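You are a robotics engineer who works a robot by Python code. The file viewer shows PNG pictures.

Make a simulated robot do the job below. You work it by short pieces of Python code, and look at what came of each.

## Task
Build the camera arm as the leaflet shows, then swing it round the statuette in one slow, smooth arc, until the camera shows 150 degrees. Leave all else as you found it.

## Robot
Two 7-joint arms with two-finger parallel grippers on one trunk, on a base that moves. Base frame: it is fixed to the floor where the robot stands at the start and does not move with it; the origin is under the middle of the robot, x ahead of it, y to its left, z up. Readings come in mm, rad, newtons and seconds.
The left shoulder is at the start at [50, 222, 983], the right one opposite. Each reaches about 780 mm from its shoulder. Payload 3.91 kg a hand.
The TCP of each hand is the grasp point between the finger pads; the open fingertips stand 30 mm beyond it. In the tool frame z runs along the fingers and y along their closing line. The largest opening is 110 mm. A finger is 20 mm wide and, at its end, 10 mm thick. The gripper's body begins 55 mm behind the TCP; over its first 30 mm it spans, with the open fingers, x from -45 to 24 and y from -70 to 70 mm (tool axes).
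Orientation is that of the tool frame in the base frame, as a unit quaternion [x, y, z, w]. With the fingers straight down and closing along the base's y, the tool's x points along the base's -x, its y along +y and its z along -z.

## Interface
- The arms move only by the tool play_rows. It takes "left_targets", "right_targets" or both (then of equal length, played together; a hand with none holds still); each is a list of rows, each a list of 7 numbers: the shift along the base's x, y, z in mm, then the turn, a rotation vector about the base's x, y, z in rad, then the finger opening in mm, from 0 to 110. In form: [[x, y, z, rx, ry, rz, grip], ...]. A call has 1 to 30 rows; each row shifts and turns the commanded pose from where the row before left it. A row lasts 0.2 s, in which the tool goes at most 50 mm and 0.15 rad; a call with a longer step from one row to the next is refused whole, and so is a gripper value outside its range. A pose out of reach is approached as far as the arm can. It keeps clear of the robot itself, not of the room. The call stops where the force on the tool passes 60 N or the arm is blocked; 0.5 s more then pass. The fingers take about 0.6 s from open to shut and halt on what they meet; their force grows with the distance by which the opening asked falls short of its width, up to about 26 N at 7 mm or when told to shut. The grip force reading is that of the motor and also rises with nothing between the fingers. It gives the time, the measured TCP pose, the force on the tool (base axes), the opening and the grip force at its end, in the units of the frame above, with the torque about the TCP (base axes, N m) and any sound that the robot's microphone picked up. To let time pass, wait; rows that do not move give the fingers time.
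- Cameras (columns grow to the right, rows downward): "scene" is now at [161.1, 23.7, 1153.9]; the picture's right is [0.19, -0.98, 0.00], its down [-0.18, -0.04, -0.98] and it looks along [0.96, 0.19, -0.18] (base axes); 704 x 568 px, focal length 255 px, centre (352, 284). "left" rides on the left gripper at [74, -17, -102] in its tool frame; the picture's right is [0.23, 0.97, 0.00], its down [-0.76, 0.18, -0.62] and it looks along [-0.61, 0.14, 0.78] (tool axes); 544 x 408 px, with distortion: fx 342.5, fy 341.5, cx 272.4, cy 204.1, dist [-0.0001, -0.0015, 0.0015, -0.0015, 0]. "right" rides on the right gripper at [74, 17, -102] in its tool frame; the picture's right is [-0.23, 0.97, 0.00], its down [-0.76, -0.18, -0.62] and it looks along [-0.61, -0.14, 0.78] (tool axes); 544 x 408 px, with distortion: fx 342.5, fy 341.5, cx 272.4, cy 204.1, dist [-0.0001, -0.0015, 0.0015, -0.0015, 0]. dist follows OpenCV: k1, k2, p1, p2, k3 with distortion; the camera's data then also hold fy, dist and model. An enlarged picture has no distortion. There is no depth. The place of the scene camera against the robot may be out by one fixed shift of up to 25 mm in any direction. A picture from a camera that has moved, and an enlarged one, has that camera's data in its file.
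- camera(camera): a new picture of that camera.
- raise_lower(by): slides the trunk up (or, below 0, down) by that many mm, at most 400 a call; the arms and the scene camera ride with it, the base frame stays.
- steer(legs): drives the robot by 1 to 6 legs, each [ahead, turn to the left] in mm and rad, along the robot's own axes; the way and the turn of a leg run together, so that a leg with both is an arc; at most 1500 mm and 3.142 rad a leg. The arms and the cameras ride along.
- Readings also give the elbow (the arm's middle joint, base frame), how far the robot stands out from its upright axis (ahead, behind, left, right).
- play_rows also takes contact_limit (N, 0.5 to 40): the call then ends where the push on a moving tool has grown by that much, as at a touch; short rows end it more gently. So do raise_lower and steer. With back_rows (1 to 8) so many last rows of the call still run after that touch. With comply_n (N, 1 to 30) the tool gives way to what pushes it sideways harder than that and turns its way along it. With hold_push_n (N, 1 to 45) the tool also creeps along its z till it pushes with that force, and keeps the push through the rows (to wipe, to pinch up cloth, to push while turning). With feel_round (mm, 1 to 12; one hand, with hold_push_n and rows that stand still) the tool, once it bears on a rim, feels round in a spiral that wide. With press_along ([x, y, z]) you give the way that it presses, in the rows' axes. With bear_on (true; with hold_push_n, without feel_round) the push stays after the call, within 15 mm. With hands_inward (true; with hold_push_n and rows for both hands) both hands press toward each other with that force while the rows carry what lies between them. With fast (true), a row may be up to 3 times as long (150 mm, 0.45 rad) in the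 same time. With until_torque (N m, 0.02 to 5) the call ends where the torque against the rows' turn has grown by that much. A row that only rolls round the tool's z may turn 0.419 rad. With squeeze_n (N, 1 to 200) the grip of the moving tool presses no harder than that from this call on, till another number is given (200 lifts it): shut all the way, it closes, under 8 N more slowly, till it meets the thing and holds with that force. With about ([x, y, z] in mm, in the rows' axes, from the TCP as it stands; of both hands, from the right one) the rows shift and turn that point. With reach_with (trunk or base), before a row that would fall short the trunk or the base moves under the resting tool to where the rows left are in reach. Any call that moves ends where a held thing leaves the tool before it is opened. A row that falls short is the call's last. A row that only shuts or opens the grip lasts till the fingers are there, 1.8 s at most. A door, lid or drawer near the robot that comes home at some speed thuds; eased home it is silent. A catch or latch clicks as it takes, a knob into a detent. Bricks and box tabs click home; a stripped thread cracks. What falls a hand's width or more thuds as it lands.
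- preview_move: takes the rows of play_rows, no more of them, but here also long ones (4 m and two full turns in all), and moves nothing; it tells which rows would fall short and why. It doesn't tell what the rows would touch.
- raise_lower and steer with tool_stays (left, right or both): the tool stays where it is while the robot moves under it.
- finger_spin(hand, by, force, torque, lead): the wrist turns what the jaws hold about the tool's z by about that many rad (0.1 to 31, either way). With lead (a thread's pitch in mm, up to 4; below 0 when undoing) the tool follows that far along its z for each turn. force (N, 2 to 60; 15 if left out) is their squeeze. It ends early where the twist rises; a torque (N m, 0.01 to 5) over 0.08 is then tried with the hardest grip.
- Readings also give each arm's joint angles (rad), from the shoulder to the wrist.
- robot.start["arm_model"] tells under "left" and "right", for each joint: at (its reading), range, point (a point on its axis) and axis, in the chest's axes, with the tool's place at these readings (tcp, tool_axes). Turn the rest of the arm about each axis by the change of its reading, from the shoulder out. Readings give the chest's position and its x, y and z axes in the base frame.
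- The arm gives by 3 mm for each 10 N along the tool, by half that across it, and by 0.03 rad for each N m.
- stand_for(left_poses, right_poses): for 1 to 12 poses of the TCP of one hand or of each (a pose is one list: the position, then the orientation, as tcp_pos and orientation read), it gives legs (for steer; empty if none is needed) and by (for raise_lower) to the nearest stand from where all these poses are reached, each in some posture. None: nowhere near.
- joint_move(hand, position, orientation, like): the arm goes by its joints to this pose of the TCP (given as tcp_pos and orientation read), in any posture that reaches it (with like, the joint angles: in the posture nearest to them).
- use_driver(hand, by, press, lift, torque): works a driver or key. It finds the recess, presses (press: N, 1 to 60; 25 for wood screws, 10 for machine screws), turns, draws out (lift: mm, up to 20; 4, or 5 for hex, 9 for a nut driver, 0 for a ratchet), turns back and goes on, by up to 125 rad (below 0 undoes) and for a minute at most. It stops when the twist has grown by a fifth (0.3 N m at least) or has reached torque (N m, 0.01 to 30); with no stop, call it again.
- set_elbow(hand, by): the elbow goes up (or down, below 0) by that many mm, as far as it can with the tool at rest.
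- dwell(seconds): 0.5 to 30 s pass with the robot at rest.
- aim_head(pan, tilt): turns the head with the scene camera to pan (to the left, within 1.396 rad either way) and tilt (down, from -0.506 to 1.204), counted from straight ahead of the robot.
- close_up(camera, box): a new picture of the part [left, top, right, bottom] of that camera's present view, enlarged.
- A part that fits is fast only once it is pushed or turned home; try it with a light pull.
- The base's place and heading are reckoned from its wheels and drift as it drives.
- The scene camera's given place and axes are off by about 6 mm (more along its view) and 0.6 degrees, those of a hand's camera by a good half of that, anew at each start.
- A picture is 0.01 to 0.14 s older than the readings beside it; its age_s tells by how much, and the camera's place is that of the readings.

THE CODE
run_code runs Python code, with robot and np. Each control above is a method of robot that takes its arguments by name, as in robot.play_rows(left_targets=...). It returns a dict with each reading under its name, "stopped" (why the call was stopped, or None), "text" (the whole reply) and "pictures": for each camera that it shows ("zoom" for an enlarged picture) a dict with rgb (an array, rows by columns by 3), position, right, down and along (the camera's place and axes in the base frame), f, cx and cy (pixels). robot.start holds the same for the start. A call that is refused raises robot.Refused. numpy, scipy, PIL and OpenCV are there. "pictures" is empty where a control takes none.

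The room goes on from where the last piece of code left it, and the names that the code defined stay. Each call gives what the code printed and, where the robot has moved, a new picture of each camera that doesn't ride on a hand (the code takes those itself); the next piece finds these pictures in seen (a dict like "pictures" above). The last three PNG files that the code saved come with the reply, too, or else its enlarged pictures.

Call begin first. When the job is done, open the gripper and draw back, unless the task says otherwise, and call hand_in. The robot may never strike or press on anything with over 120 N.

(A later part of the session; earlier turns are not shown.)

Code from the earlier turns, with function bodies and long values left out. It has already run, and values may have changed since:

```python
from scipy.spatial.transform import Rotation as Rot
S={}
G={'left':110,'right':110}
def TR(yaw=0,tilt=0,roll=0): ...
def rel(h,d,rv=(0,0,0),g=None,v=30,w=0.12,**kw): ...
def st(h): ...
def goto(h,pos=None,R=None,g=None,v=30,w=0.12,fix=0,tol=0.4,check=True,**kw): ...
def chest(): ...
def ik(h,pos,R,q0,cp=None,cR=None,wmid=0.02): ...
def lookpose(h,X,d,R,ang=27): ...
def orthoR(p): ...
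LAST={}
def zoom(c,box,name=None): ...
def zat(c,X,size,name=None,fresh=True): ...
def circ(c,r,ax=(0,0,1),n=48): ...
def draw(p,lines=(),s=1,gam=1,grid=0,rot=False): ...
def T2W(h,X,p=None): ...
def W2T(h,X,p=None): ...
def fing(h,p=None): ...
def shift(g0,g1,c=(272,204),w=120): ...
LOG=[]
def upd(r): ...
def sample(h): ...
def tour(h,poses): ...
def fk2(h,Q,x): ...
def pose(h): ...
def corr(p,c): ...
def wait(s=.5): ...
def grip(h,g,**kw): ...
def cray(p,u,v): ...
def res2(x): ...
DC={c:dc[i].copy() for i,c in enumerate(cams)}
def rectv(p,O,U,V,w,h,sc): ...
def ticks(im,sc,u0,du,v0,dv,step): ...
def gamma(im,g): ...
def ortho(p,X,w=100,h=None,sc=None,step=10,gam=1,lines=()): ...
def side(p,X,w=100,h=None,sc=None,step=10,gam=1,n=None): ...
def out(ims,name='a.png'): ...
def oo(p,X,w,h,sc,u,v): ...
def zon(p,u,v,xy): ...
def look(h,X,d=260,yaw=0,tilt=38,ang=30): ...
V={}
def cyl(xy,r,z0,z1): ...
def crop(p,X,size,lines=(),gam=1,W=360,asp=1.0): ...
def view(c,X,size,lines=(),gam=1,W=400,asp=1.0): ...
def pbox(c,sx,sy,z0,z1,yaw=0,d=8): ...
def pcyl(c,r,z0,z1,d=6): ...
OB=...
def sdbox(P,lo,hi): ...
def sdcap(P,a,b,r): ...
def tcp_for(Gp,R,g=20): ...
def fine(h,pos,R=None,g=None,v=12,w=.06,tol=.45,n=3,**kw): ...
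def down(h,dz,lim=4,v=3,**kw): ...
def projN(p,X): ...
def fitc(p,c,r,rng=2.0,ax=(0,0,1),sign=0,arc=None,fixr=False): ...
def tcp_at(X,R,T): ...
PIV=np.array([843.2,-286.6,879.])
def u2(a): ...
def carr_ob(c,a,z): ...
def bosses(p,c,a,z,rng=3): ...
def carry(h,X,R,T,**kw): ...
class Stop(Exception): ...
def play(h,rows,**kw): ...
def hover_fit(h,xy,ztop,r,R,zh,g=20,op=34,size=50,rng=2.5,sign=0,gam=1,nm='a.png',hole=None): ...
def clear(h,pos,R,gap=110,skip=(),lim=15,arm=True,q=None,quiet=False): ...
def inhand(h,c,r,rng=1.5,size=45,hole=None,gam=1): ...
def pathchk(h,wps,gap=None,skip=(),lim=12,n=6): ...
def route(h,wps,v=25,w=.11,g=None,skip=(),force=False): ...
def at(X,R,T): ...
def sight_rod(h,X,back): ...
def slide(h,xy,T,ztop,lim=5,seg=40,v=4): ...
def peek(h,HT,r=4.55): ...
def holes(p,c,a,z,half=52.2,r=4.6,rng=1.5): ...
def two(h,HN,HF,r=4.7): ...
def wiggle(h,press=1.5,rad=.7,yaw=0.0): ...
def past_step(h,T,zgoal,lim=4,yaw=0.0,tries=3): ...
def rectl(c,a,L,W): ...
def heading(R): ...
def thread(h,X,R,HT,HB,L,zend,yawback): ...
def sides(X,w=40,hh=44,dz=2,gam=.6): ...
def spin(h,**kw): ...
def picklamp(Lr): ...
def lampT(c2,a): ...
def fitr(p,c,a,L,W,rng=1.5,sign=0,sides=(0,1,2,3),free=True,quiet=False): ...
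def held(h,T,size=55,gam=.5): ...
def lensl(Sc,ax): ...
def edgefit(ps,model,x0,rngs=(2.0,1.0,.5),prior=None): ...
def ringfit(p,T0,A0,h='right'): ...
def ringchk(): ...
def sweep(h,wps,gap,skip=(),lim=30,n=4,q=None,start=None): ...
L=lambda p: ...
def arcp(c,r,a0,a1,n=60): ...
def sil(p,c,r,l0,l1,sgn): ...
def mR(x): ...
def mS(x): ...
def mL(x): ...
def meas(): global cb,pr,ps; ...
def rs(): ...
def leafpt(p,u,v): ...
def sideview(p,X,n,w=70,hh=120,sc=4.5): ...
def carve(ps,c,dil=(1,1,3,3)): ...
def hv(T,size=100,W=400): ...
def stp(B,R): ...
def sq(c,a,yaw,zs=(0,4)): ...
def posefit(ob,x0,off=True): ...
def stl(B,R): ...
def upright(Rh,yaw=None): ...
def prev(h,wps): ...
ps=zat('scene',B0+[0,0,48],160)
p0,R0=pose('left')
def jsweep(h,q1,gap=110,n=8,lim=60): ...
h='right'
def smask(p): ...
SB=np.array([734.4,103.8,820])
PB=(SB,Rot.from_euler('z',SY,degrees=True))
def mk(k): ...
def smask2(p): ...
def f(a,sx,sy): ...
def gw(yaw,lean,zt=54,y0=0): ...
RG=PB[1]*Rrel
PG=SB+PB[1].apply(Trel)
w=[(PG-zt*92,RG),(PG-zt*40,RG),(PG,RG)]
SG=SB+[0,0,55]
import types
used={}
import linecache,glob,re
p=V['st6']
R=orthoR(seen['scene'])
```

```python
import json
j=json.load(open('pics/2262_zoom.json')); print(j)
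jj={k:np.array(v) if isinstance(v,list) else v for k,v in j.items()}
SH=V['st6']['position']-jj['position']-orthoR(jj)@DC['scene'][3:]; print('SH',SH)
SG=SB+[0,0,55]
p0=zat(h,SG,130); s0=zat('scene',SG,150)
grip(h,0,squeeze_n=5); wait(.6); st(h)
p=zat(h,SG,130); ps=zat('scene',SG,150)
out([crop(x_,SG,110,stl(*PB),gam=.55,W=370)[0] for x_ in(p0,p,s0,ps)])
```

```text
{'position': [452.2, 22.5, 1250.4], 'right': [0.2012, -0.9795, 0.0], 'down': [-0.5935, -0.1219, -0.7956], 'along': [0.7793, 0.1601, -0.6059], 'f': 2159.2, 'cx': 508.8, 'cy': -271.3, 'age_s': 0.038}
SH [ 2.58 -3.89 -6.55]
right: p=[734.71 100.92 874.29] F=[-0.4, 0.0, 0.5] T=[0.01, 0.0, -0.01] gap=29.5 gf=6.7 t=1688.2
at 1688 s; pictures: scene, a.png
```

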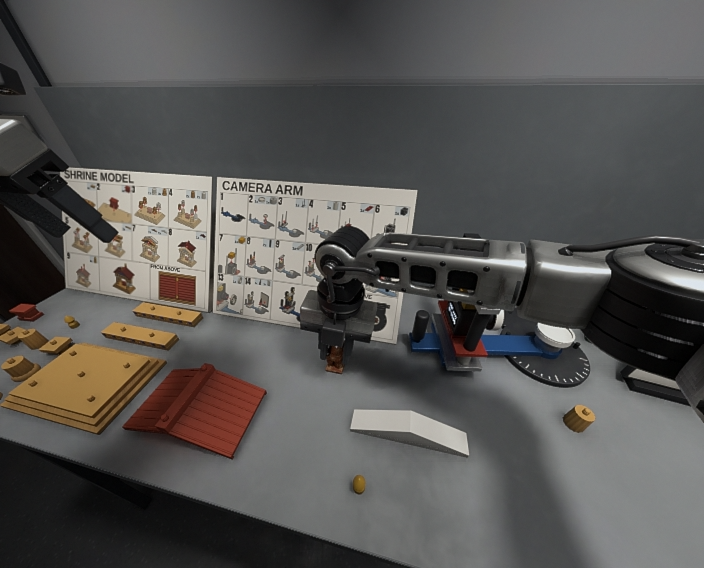

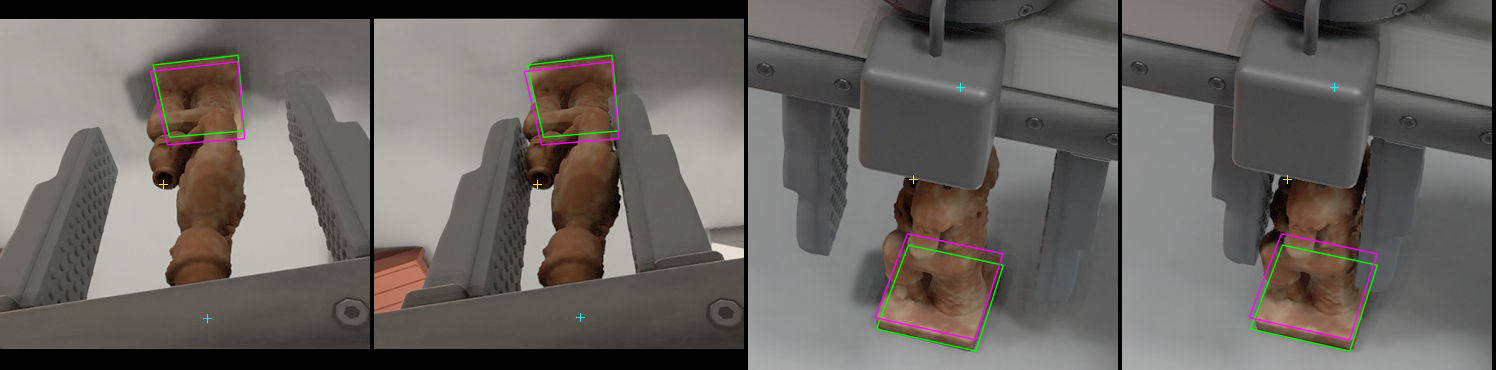

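```python
p0,R0=pose(h); TB=W2T(h,SB); RSrel=R0.inv()*PB[1]; TG=W2T(h,SB+[0,0,40])
def sv(W=300):
    p=zat(h,T2W(h,TG),120); t,R=p['tool'][h]; return crop(p,T2W(h,TG,p),85,stl(t+R.apply(TB),R*RSrel),gam=.55,W=W)[0]
grip(h,0,squeeze_n=200); wait(1); st(h); ims=[sv()]
rel(h,[0,0,4],v=.8); wait(1.5); st(h); ims.append(sv())
rel(h,[0,0,8],v=1.5); wait(1.5); st(h); ims.append(sv())
rel(h,[-10,0,10],v=3); wait(1.5); st(h); ims.append(sv())
out(ims)
```

```text
right: p=[734.49 100.78 874.29] F=[-0.4, -0.4, -0.1] T=[0.02, -0.02, 0.0] gap=28.9 gf=24.5 t=1689.9
right: p=[733.87 100.46 876.91] F=[-0.6, 0.2, -0.2] T=[-0.02, 0.03, -0.02] gap=28.9 gf=24.6 t=1692.6
right: p=[734.44 100.5  885.96] F=[-0.2, 0.3, -0.7] T=[0.01, 0.03, 0.01] gap=28.9 gf=24.8 t=1695.5
right: p=[724.64 100.02 894.58] F=[-0.1, -0.5, -1.2] T=[0.05, 0.03, 0.01] gap=28.9 gf=25.0 t=1698.3
at 1698 s; pictures: scene, a.png
```

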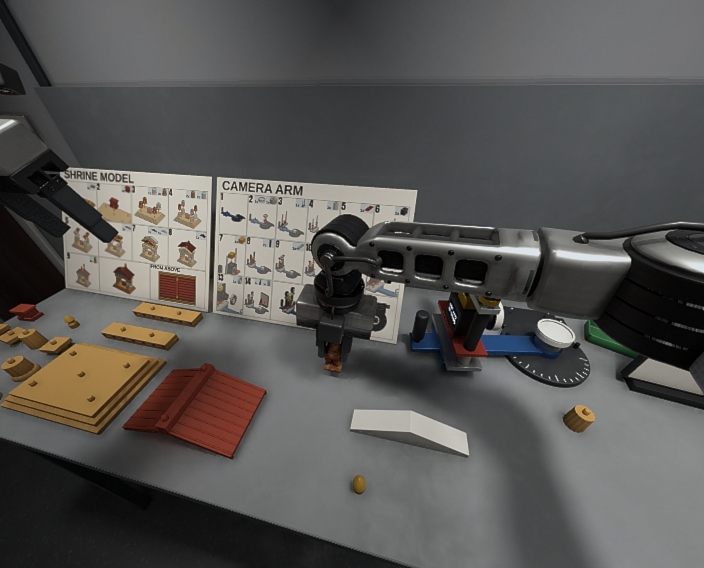

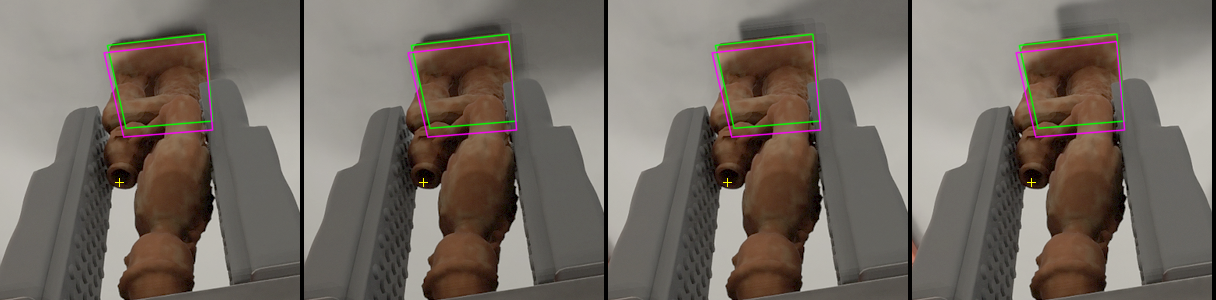

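```python
OB.pop('statue',None)
def RH(yaw): return Rot.from_euler('z',yaw,degrees=True)*RSrel.inv()
def sp(B,yaw): R=RH(yaw); return (tcp_at(B,R,TB),R)
DZ=880.5
w=[sp([700,90,845],-45),sp([680,60,868],-1),sp([668,-60,872],-1),sp([668,-200,880],-1),sp([720,-280,897],-1),sp([*PIV[:2],897],-1)]
print(prev(h,w)); sweep(h,w,30,n=3,lim=35)
```

```text
every row is in reach
[717.  96. 896.] [] [ 1.56 -0.01 -1.71  1.37 -1.5   1.34  1.07] e0.00 [ 650. -198. 1125.]
[710.  92. 898.] [] [ 1.57 -0.   -1.72  1.39 -1.47  1.36  0.79] e0.00 [ 650. -200. 1128.]
[702.  88. 899.] [] [ 1.59 -0.   -1.73  1.41 -1.44  1.37  0.53] e0.00 [ 650. -201. 1131.]
[696.  79. 907.] [] [ 1.62  0.02 -1.74  1.44 -1.4   1.38  0.28] e0.00 [ 650. -207. 1141.]
[689.  70. 915.] [(34, 'pedW', 'f-')] [ 1.65  0.03 -1.75  1.49 -1.37  1.4   0.04] e0.00 [ 650. -212. 1151.]
[683.  60. 922.] [] [ 1.69  0.05 -1.77  1.53 -1.34  1.41 -0.19] e0.00 [ 649. -217. 1162.]
[679.  20. 924.] [] [ 1.71  0.18 -1.79  1.67 -1.35  1.39 -0.19] e0.00 [ 647. -256. 1168.]
[675. -20. 925.] [] [ 1.73  0.32 -1.8   1.79 -1.36  1.39 -0.2 ] e0.00 [ 639. -295. 1171.]
[671. -60. 926.] [(33, 'bar', 'body'), (35, 'lampN', 'body')] [ 1.73  0.45 -1.8   1.89 -1.38  1.4  -0.23] e0.00 [ 626. -334. 1170.]
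[ 671. -106.  929.] [(9, 'lampN', 'body'), (14, 'bar', 'body'), (14, 'nutN', 'body'), (21, 'tubeN', 'body'), (22, 'rodN', 'body')] [ 1.74  0.61 -1.8   1.97 -1.4   1.43 -0.31] e0.00 [ 605. -376. 1167.]
[ 671. -153.  932.] [(13, 'lampN', 'body'), (17, 'nutN', 'body'), (18, 'bar', 'body'), (23, 'tubeN', 'body'), (25, 'rodN', 'body')] [ 1.73  0.77 -1.79  2.02 -1.42  1.46 -0.4 ] e0.00 [ 578. -414. 1162.]
[ 671. -200.  934.] [(33, 'lampN', 'cam')] [ 1.73  0.92 -1.78  2.05 -1.44  1.51 -0.52] e0.00 [ 547. -446. 1156.]
[ 688. -226.  940.] [(18, 'lampN', 'cam'), (30, 'nutN', 'cam'), (32, 'rodN', 'cam')] [ 1.74  0.97 -1.78  1.98 -1.43  1.53 -0.63] e0.00 [ 536. -455. 1156.]
[ 706. -253.  946.] [(10, 'lampN', 'cam'), (29, 'rodN', 'cam'), (32, 'nutN', 'cam')] [ 1.75  1.   -1.78  1.9  -1.43  1.56 -0.74] e0.00 [ 528. -461. 1157.]
[ 723. -280.  951.] [] [ 1.76  1.02 -1.78  1.81 -1.42  1.58 -0.85] e0.00 [ 523. -465. 1158.]
[ 764. -282.  951.] [] [ 1.76  0.91 -1.8   1.61 -1.4   1.57 -0.95] e0.00 [ 547. -445. 1162.]
[ 805. -284.  951.] [] [ 1.74  0.8  -1.81  1.39 -1.38  1.57 -1.06] e0.00 [ 572. -421. 1163.]
[ 846. -286.  951.] [(35, 'riser', 'f+')] [ 1.72  0.66 -1.81  1.13 -1.37  1.58 -1.19] e0.00 [ 597. -390. 1161.]
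at 1698 s; pictures: scene
```

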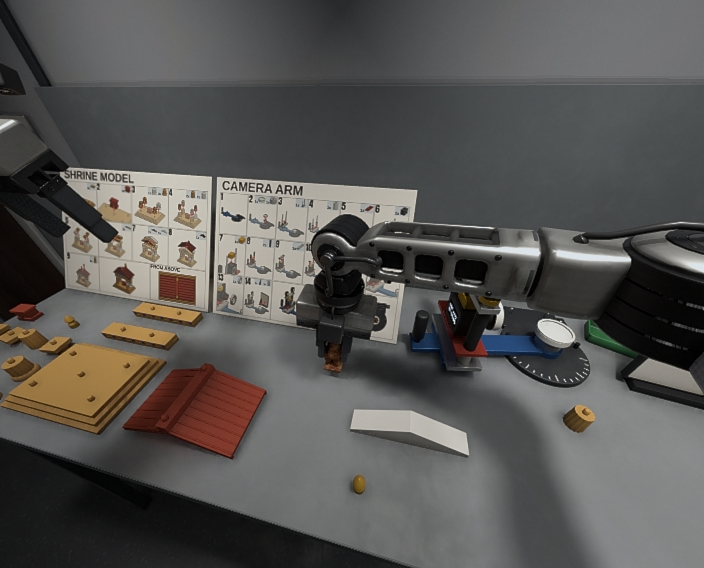

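```python
w=[sp([700,95,845],-45),sp([680,85,872],-1),sp([640,-20,880],-1),sp([638,-200,882],-1),sp([660,-295,895],-1),sp([*(PIV[:2]+[-70,-5]),897],-1),sp([*PIV[:2],895],-1)]
print(prev(h,w)); sweep(h,w,30,n=2,lim=35)
ims=[]
goto(h,*w[0],v=4,w=.05); goto(h,*w[1],v=4,w=.05); ims.append(sv()); st(h)
assert abs(S['right_finger_gap']-28.9)<.6
goto(h,*w[2],v=8); goto(h,*w[3],v=10); ims.append(sv()); st(h)
assert abs(S['right_finger_gap']-28.9)<.6
goto(h,*w[4],v=8); goto(h,*w[5],v=8); ims.append(sv()); st(h)
upd(robot.aim_head(pan=-0.5,tilt=0.7))
out(ims); print(S['right_elbow'])
```

```text
every row is in reach
[713.  97. 897.] [] [ 1.57 -0.02 -1.71  1.37 -1.48  1.35  0.93] e0.00 [ 650. -197. 1126.]
[702.  93. 899.] [] [ 1.58 -0.02 -1.72  1.39 -1.44  1.37  0.53] e0.00 [ 650. -196. 1130.]
[693.  89. 913.] [] [ 1.63 -0.02 -1.74  1.41 -1.38  1.4   0.16] e0.00 [ 649. -195. 1145.]
[683.  85. 926.] [] [ 1.69 -0.03 -1.75  1.44 -1.33  1.43 -0.19] e0.00 [ 648. -193. 1161.]
[663.  33. 930.] [] [ 1.73  0.15 -1.78  1.7  -1.33  1.39 -0.13] e0.00 [ 647. -246. 1174.]
[643. -20. 934.] [] [ 1.77  0.33 -1.79  1.91 -1.35  1.37 -0.1 ] e0.00 [ 636. -299. 1181.]
[ 642. -110.  935.] [] [ 1.76  0.65 -1.8   2.09 -1.4   1.42 -0.23] e0.00 [ 598. -385. 1172.]
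[ 641. -200.  936.] [] [ 1.73  0.97 -1.77  2.17 -1.44  1.51 -0.45] e0.00 [ 535. -456. 1155.]
[ 652. -247.  943.] [] [ 1.73  1.11 -1.74  2.13 -1.45  1.57 -0.62] e0.00 [ 502. -479. 1149.]
[ 663. -295.  949.] [] [ 1.72  1.21 -1.71  2.06 -1.46  1.62 -0.79] e0.00 [ 475. -493. 1145.]
[ 719. -293.  950.] [] [ 1.75  1.06 -1.77  1.81 -1.43  1.59 -0.88] e0.00 [ 514. -471. 1155.]
[ 776. -291.  951.] [] [ 1.75  0.9  -1.8   1.54 -1.4   1.58 -1.  ] e0.00 [ 551. -442. 1162.]
[ 811. -289.  950.] [] [ 1.74  0.79 -1.81  1.35 -1.39  1.57 -1.09] e0.00 [ 574. -418. 1162.]
[ 846. -286.  949.] [(33, 'riser', 'f+')] [ 1.71  0.66 -1.81  1.13 -1.37  1.58 -1.19] e0.00 [ 597. -390. 1160.]
right: p=[683.57  85.94 926.85] F=[-0.6, -0.4, 0.2] T=[-0.01, -0.02, -0.02] gap=28.9 gf=24.4 t=1705.5
right: p=[ 640.76 -198.83  937.22] F=[0.2, 0.4, -0.3] T=[0.02, -0.01, -0.03] gap=28.9 gf=25.0 t=1713.1
right: p=[ 775.4  -291.26  951.65] F=[-0.1, -0.4, -1.0] T=[0.02, 0.03, 0.02] gap=28.9 gf=24.5 t=1719.6
[549.0, -444.2, 1141.3]
at 1721 s; pictures: scene, a.png
```

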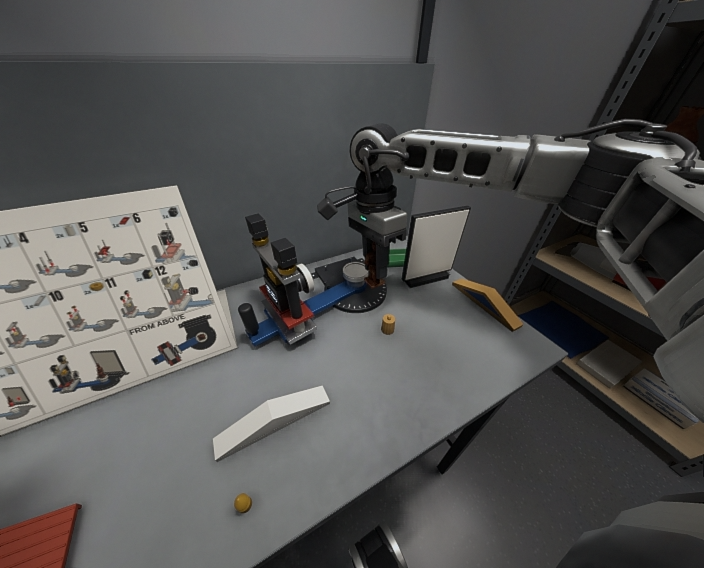

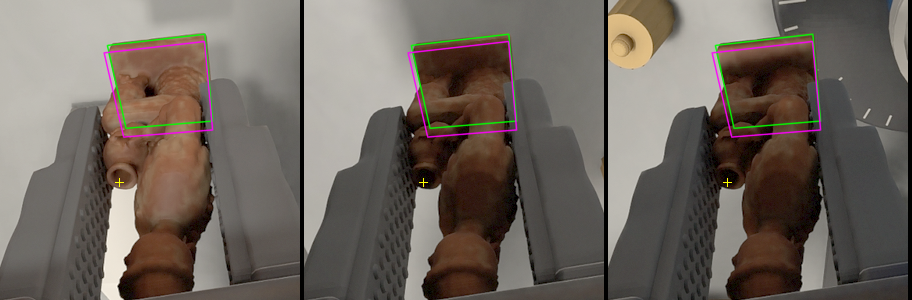

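```python
DT=np.r_[PIV[:2],883.5]
p=zat(h,DT,110); c_,r_,q_=fitc(p,DT,29.5,rng=2); print(c_,r_,q_)
i0=crop(p,DT,90,[circ(DT,29.5),circ(DT,25.5)],gam=.6,W=420)[0]
print(fine(h,*sp([*PIV[:2],890],-1),v=5,contact_limit=3))
def dv():
    p=zat(h,DT,100); ps=zat('scene',DT+[0,0,5],100); L=lambda p:[circ(DT,29.5),circ(DT,25.5)]+stl(T2W(h,TB,p),p['tool'][h][1]*RSrel)[:1]
    return [crop(p,DT,75,L(p),gam=.55,W=480)[0],crop(ps,DT+[0,0,5],75,L(ps),gam=.55,W=480)[0]]
out([i0]+dv()); print(T2W(h,TB))
```

```text
[ 844.74 -286.62  883.5 ] 29.52392378578106 0.9083333333333333
(array([0.5 , 0.02, 0.51]), array([ 0.05, -0.06, -0.09]))
[ 842.64 -286.68  889.5 ]
at 1726 s; pictures: scene, a.png
```

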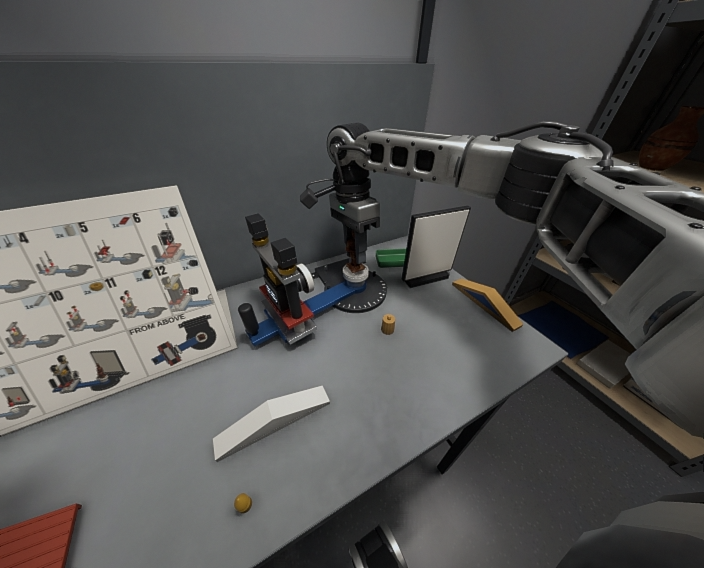

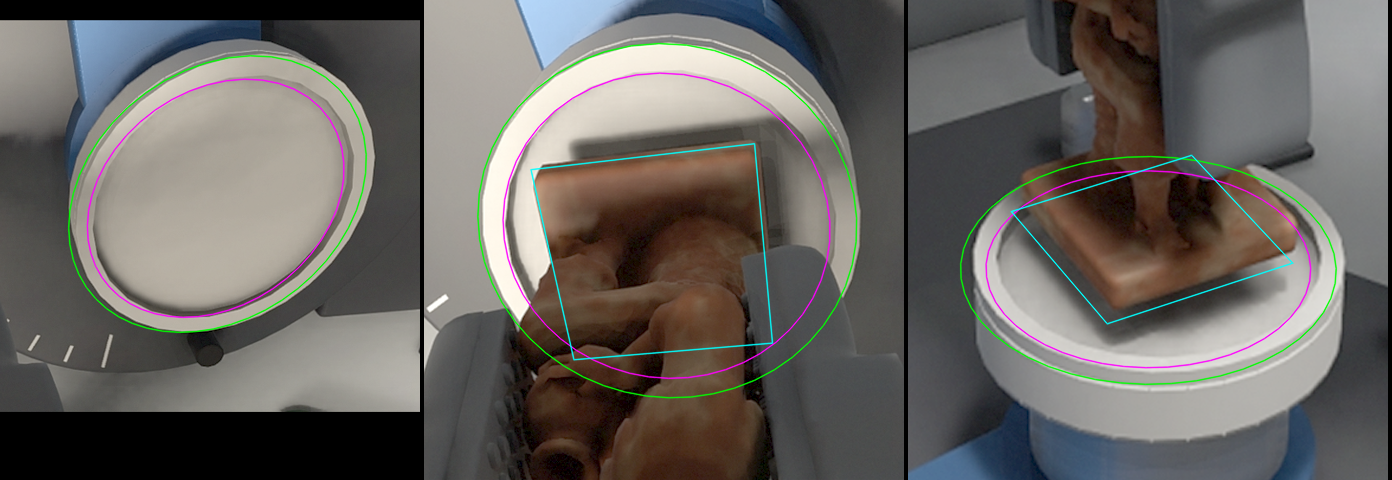

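```python
fine(h,*sp([PIV[0]+.5,PIV[1],886],-1),v=1.5,contact_limit=2.5,n=2)
down(h,8,lim=2.5,v=.6); print(T2W(h,TB)); out(dv()); st(h)
```

```text
STOP right stopped in row 9 (right hand): the force on the tool changed by as much as was asked; the commanded pose now lies on the row's line, as far along as t
  went down 4.0 of 8.0 [0.2, -0.5, 0.8] [-0.05, -0.01, 0.01]
[ 842.92 -286.95  881.39]
right: p=[ 845.81 -286.51  935.67] F=[0.2, -0.5, 0.8] T=[-0.05, -0.01, 0.01] gap=28.7 gf=25.1 t=1730.5
at 1730 s; pictures: scene, a.png
```

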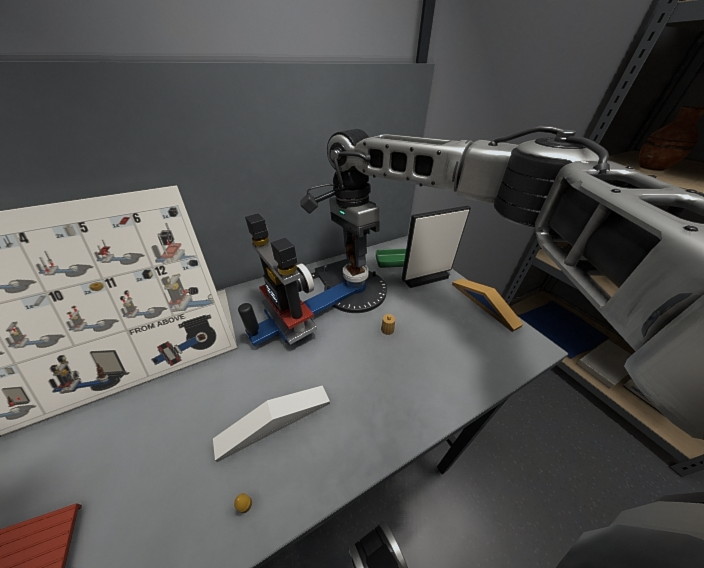

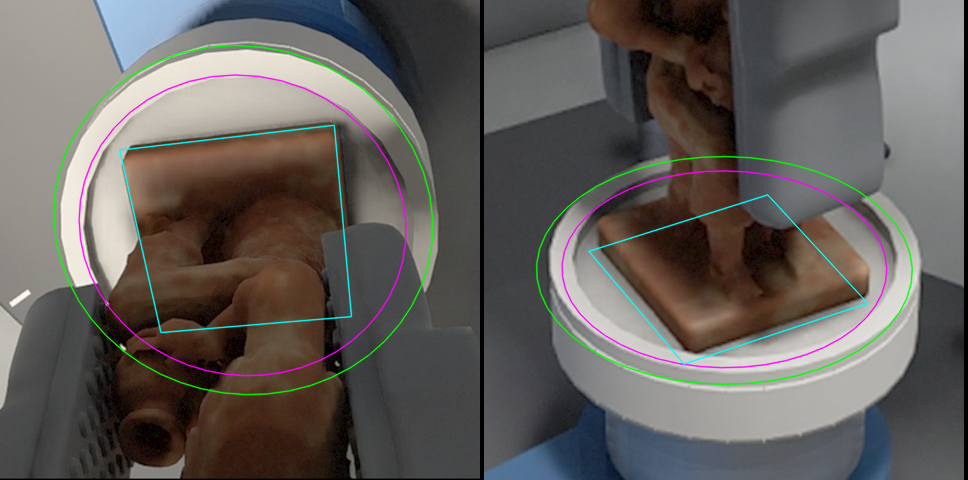

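```python
rel(h,[.4,0,-.3],v=.5)
grip(h,0,squeeze_n=4); wait(.5)
play(h,[[0,0,0,0,0,0,g_] for g_ in (34,38,44,52,60,68)]); G[h]=68; st(h)
ims=dv()
rel(h,[4,0,95],v=7,contact_limit=3,squeeze_n=200)
OB['statue']=pcyl(PIV[:2],22,881,985)
ps=zat('scene',DT+[0,0,45],170); p=zat(h,DT,120)
out([ims[1],crop(ps,DT+[0,0,45],135,gam=.55,W=480)[0],ortho(p,[*PIV[:2],885],80,80,6,gam=.6)]); st(h)
```

```text
right: p=[ 846.67 -287.84  935.46] F=[0.9, -0.5, -0.4] T=[0.01, -0.02, -0.01] gap=68.6 gf=0.0 t=1733.7
right: p=[ 851.01 -286.47 1030.62] F=[0.4, 0.4, -1.1] T=[0.0, 0.02, -0.02] gap=68.6 gf=0.0 t=1737.9
at 1738 s; pictures: scene, a.png
```

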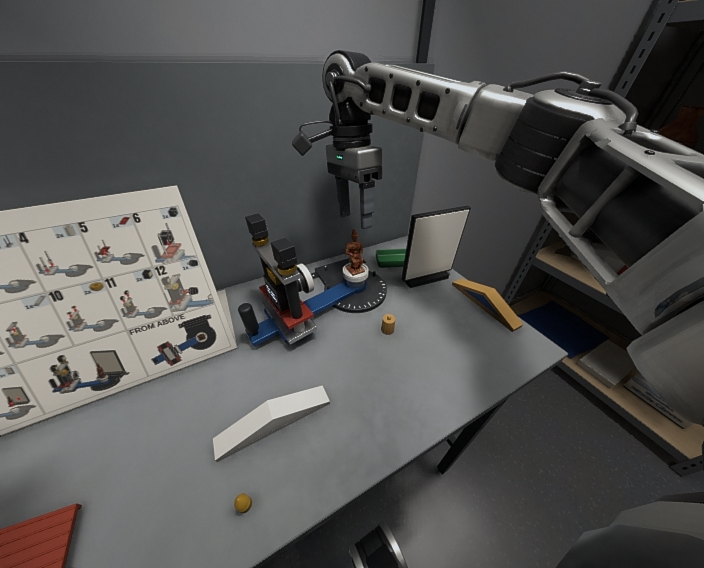

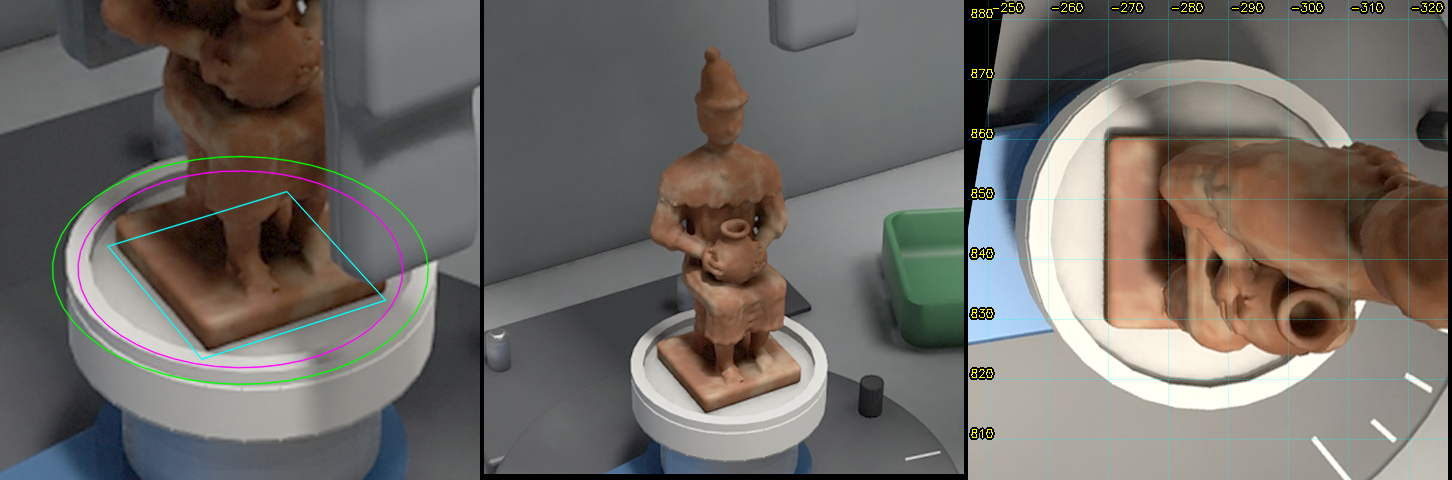

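```python
PN=np.array([939,-288,840.])
R=TR(10,35); P=lookpose(h,PN,290,R,20); print(P)
w=[(np.array([835,-295,1060]),TR(55,15)),(P,R)]
print(prev(h,w)); sweep(h,w,68,n=2,lim=45)
```

```text
[ 867.75 -324.13  991.41]
every row is in reach
[ 843. -291. 1045.] [(31, 'statue', 'f+')] [ 1.88  0.76 -1.77  1.18 -1.25  1.62 -0.87] e0.00 [ 572. -412. 1201.]
[ 835. -295. 1060.] [] [ 1.87  0.9  -1.66  1.35 -1.3   1.52 -0.49] e0.00 [ 544. -443. 1190.]
[ 851. -310. 1026.] [(8, 'statue', 'f-')] [ 1.71  1.03 -1.56  1.52 -1.51  1.27 -0.08] e0.00 [ 520. -467. 1158.]
[ 868. -324.  991.] [(-3, 'statue', 'f-'), (23, 'screen', 'body')] [ 1.51  1.09 -1.45  1.65 -1.84  1.08  0.43] e0.00 [ 506. -477. 1127.]
at 1738 s; pictures: scene
```

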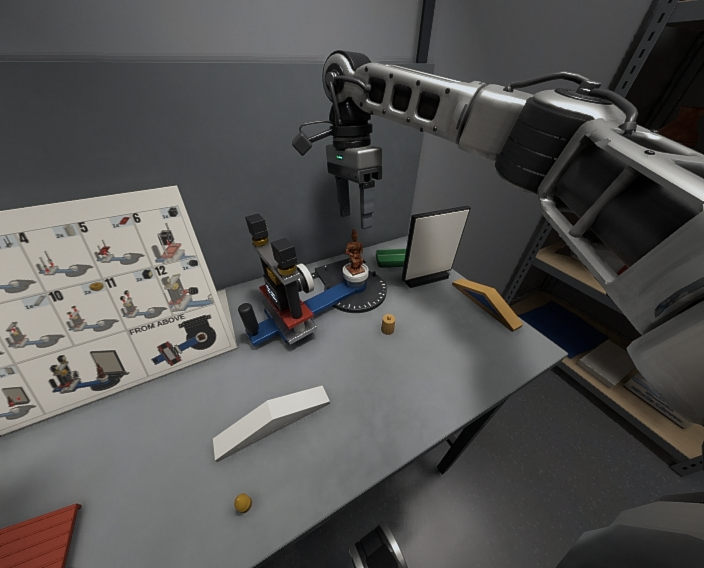

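```python
V['pin1']=zat(h,PN,150); V['pin1f']=LAST[h]
P=np.array([868,-310,1052.]); w=[(np.array([840,-295,1065]),TR(55,15)),(P,R)]
sweep(h,w,68,n=2,lim=45); route(h,w,v=15)
V['pin2']=zat(h,PN,150); V['pin2f']=LAST[h]
out([ortho(V['pin1'],[945,-288,832],130,130,4.5,gam=.5),ortho(V['pin2'],[945,-288,832],130,130,4.5,gam=.5)],'a.png')
out([ortho(V['pin2f'],[960,-288,820],260,160,3,step=20,gam=.6),draw(V['pin2f'],gam=.6)],'b.png')
```

```text
[ 846. -291. 1048.] [(35, 'statue', 'f-')] [ 1.89  0.74 -1.78  1.16 -1.24  1.62 -0.88] e0.00 [ 573. -409. 1203.]
[ 840. -295. 1065.] [] [ 1.88  0.88 -1.67  1.32 -1.29  1.52 -0.51] e0.00 [ 548. -438. 1194.]
[ 854. -302. 1058.] [(41, 'statue', 'f-')] [ 1.79  0.99 -1.57  1.49 -1.47  1.33 -0.07] e0.00 [ 527. -460. 1173.]
[ 868. -310. 1052.] [(38, 'statue', 'f-')] [ 1.69  1.05 -1.49  1.64 -1.75  1.19  0.45] e0.00 [ 515. -471. 1155.]
at 1742 s; pictures: scene, a.png, b.png
```

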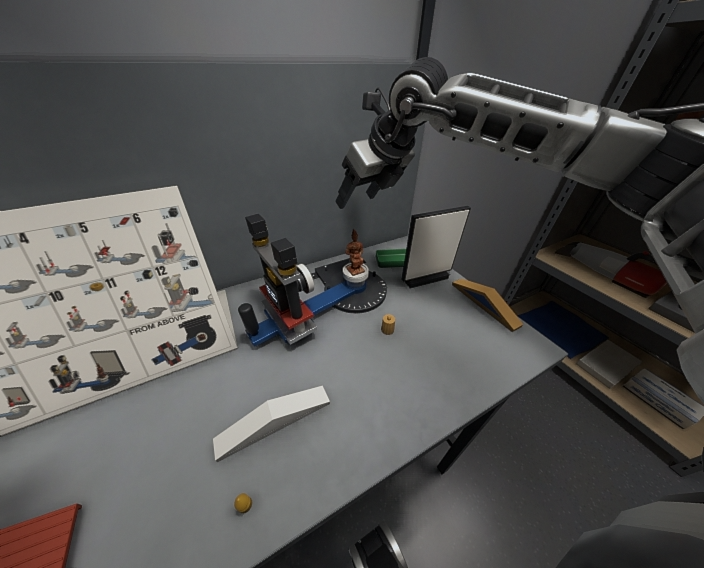

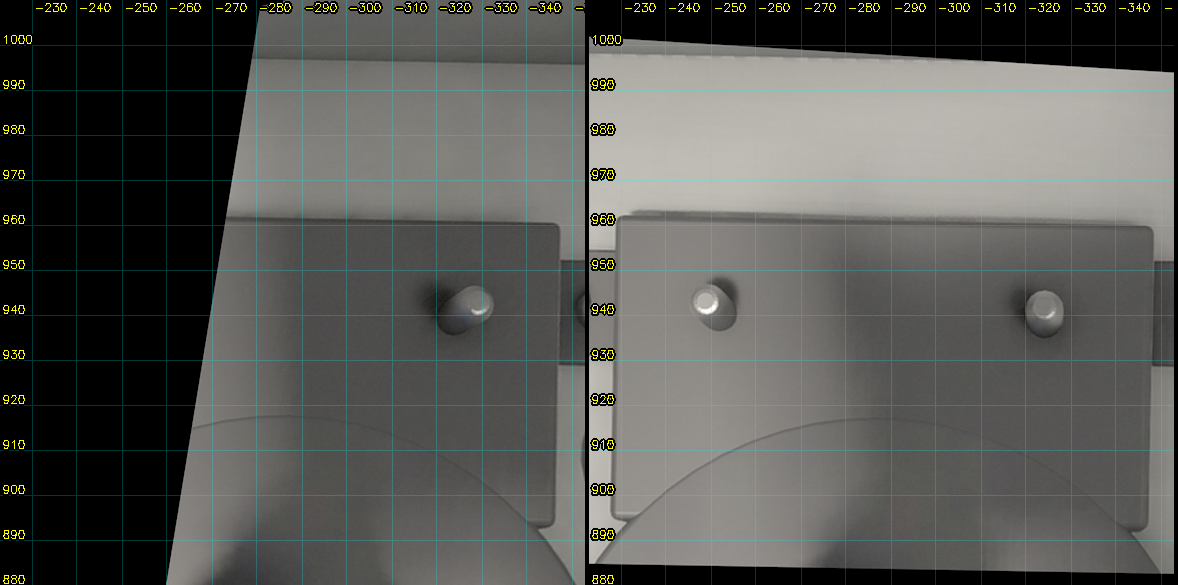

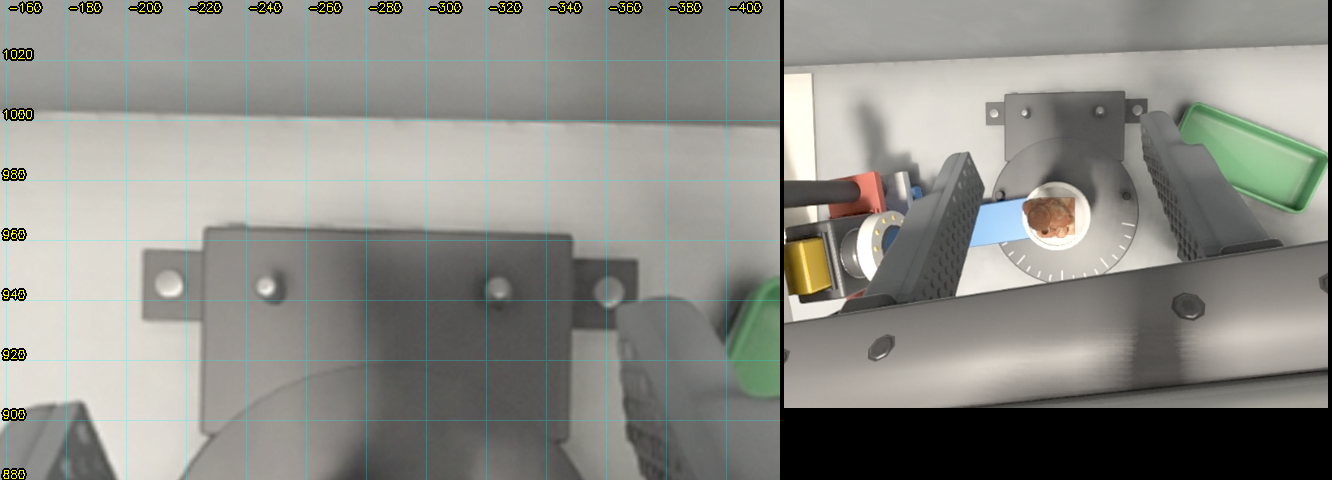

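```python
print(S['text'])
PM=np.array([939.65,-287.95,832.])
cp,cR=chest()
for cz in [1130,1190,1230]:
  for tl in [0,20,40,60,-20]:
    for lean in [0,3]:
        R=Rot.from_euler('y',-lean,degrees=True)*TR(89,tl); Gp=PM+Rot.from_euler('y',-lean,degrees=True).apply([0,-(30 if tl>0 else 0),170]); P=tcp_for(Gp,R,10)
        q,e,el,mg=ik(h,P,R,[1.6,.5,-1.6,.6,-1.4,1.5,-1.3],cp=np.r_[cp[:2],cz],cR=cR,wmid=.002)
        if lean==3 or e<.3: print(cz,tl,lean,q.round(2),'e%.2f'%e)
```

```text
clock: 1741.8
left_tcp_pos: [679.8, 420.5, 1110.3]
left_orientation: [0.985, 0.0, 0.173, -0.001]
left_wrist_force: [0.2, 0.2, -0.4]
left_torque: [0.01, -0.03, -0.01]
left_finger_gap: 67.5
left_grip_force: 0.1
left_joint angles: [0.281, 1.868, 0.049, 1.948, -1.302, 1.445, 0.377]
left_elbow: [345.7, 506.9, 1224.9]
right_tcp_pos: [868.9, -309.6, 1052.3]
right_orientation: [0.949, 0.083, 0.301, -0.027]
right_wrist_force: [-0.3, 0.0, 0.1]
right_torque: [0.02, 0.0, -0.04]
right_finger_gap: 68.6
right_grip_force: 0.1
right_joint angles: [1.66, 1.058, -1.45, 1.648, -1.766, 1.204, 0.447]
right_elbow: [516.5, -474.7, 1154.1]
right joints allow a turn about the tool's z of: [2.618, -3.316]
trunk travel left (down, up): [-376.0, 107.0]
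robot x, y, heading: [301.5, 3.3, -0.005]
stands out: [597.0, 293.0, 574.0, 535.0]
chest position: [301.6, 0.2, 1134.0]
chest axes: [[1.0, 0.0008, 0.0], [-0.0008, 1.0, 0.0], [0.0, 0.0, 1.0]]
head pan, tilt: [-0.497, 0.702]
stops so far: 1
1130 0 3 [ 1.72  0.36 -1.69  0.51 -1.46  1.62 -1.41] e0.00
1130 20 3 [ 1.67  0.35 -1.55  0.14 -1.26  1.68 -1.74] e0.62
1130 40 3 [ 1.61  0.44 -1.51  0.14 -0.95  1.72 -1.8 ] e2.12
1130 60 3 [ 1.52  0.51 -1.56  0.14 -0.56  1.77 -1.84] e3.82
1130 -20 3 [ 1.74  0.27 -1.82  0.57 -1.66  1.66 -1.28] e0.00
1190 0 3 [ 1.62  0.4  -1.66  0.58 -1.5   1.52 -1.37] e0.00
1190 20 3 [ 1.57  0.35 -1.55  0.14 -1.24  1.58 -1.77] e0.37
1190 40 3 [ 1.5   0.44 -1.5   0.14 -0.94  1.64 -1.86] e2.16
1190 60 3 [ 1.41  0.51 -1.47  0.14 -0.62  1.71 -1.92] e4.28
1190 -20 0 [ 1.58  0.06 -1.78  0.14 -1.71  1.58 -1.48] e0.18
1190 -20 3 [ 1.64  0.29 -1.79  0.61 -1.71  1.57 -1.22] e0.00
1230 0 3 [ 1.54  0.4  -1.63  0.57 -1.54  1.46 -1.38] e0.00
1230 20 3 [ 1.5   0.35 -1.55  0.14 -1.22  1.52 -1.8 ] e0.48
1230 40 3 [ 1.43  0.44 -1.48  0.14 -0.94  1.58 -1.9 ] e2.46
1230 60 3 [ 1.34  0.5  -1.42  0.14 -0.65  1.66 -1.97] e4.84
1230 -20 0 [ 1.52  0.06 -1.77  0.14 -1.73  1.52 -1.46] e0.30
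1230 -20 3 [ 1.56  0.28 -1.77  0.59 -1.76  1.52 -1.21] e0.00
at 1742 s; pictures: none, as the robot has not moved
```

```python
ST=np.array([792,-464,1012.])
R=TR(5,30); P=lookpose(h,ST,230,R,24); print(P)
w=[(np.array([820,-380,1100]),TR(8,32)),(P+[0,0,5],R)]
print(prev(h,w)); sweep(h,w,68,n=2,lim=35)
route(h,w,v=18)
V['sc1']=zat(h,ST,200); V['sc1f']=LAST[h]
upd(robot.aim_head(pan=-0.8,tilt=0.6))
V['sc2']=zat('scene',ST-[0,0,95],330)
out([ortho(V['sc1'],ST,170,80,4.5,gam=.6),draw(V['sc1f'],gam=.6)],'a.png'); out([draw(V['sc2'],gam=.6,grid=50)],'b.png')
```

```text
[ 756.54 -482.05 1113.2 ]
every row is in reach
[ 844. -345. 1076.] [] [ 1.72  1.15 -1.43  1.66 -1.69  1.29  0.38] e0.00 [ 491. -485. 1157.]
[ 820. -380. 1100.] [] [ 1.79  1.22 -1.43  1.65 -1.63  1.38  0.3 ] e0.00 [ 468. -495. 1163.]
[ 788. -431. 1109.] [] [ 1.79  1.35 -1.37  1.65 -1.59  1.45  0.2 ] e0.00 [ 435. -508. 1156.]
[ 757. -482. 1118.] [] [ 1.76  1.44 -1.28  1.6  -1.57  1.52  0.08] e0.00 [ 407. -515. 1150.]
at 1746 s; pictures: scene, a.png, b.png
```

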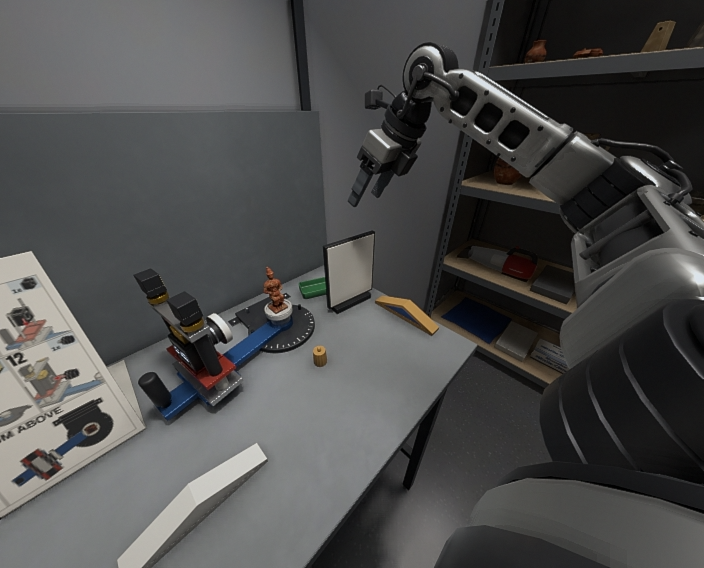

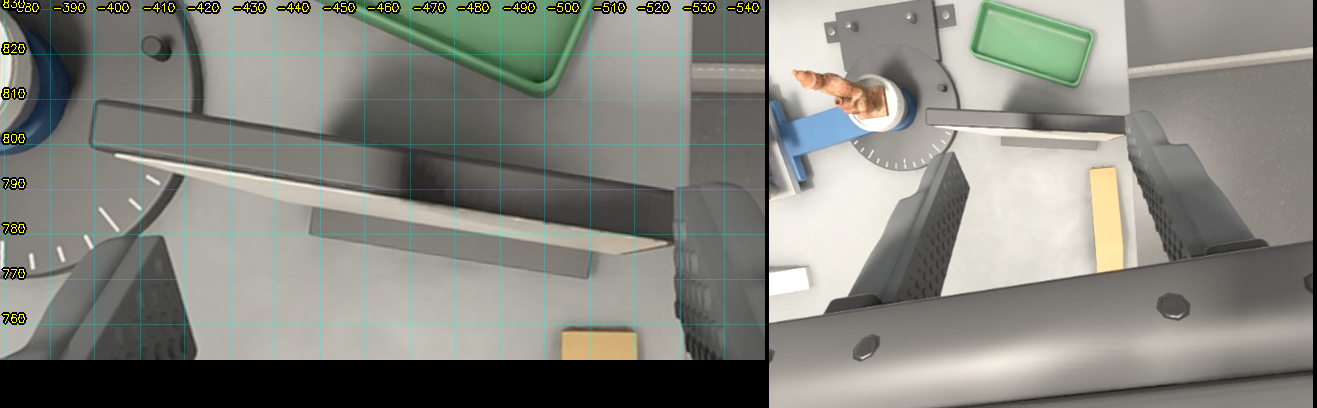

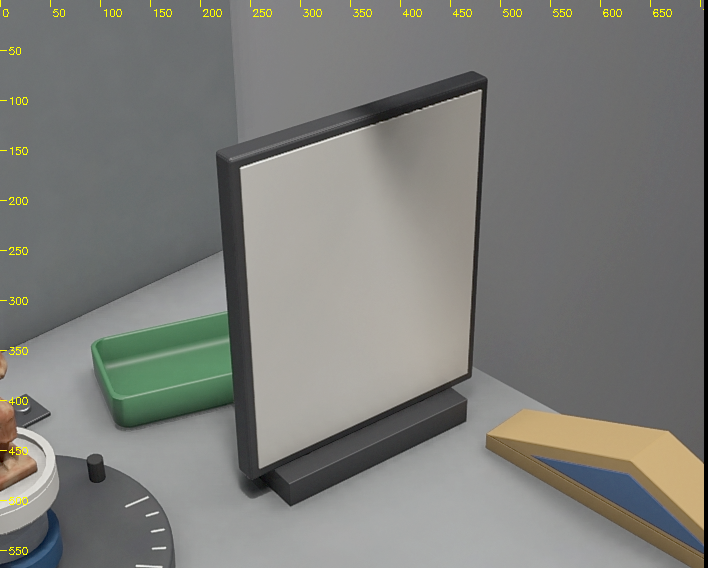

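```python
RGs=TR(-99,12)
w=[(np.array([780,-470,1110]),TR(-50,18)),(np.array([790,-455,1085]),RGs)]
print(prev(h,w)); sweep(h,w,68,n=2,lim=35)
route(h,w,v=15,w=.1)
V['sc3']=zat(h,ST-[0,0,60],240); V['sc3f']=LAST[h]
out([ortho(V['sc3f'],ST,170,80,4.5,gam=.6),draw(V['sc3f'],gam=.6)],'a.png')
out([ortho(V['sc3'],[794,-466,840],150,70,4.5,gam=.6),ortho(V['sc1'],[794,-466,840],150,70,4.5,gam=.6)],'b.png'); print(S['right_joint angles'])
```

```text
every row is in reach
[ 769. -477. 1114.] [] [ 1.96  1.32 -1.53  1.57 -1.7   1.64  0.62] e0.00 [ 438. -505. 1170.]
[ 780. -470. 1110.] [] [ 2.1   1.15 -1.77  1.44 -1.69  1.74  1.1 ] e0.00 [ 475. -485. 1201.]
[ 785. -462. 1098.] [] [ 2.11  1.06 -1.87  1.34 -1.62  1.78  1.51] e0.00 [ 495. -471. 1213.]
[ 790. -455. 1085.] [] [ 2.09  0.97 -1.94  1.21 -1.52  1.81  1.9 ] e0.00 [ 515. -456. 1219.]
[1.84, 1.009, -1.531, 1.243, -1.728, 1.943, 1.901]
at 1751 s; pictures: scene, a.png, b.png
```

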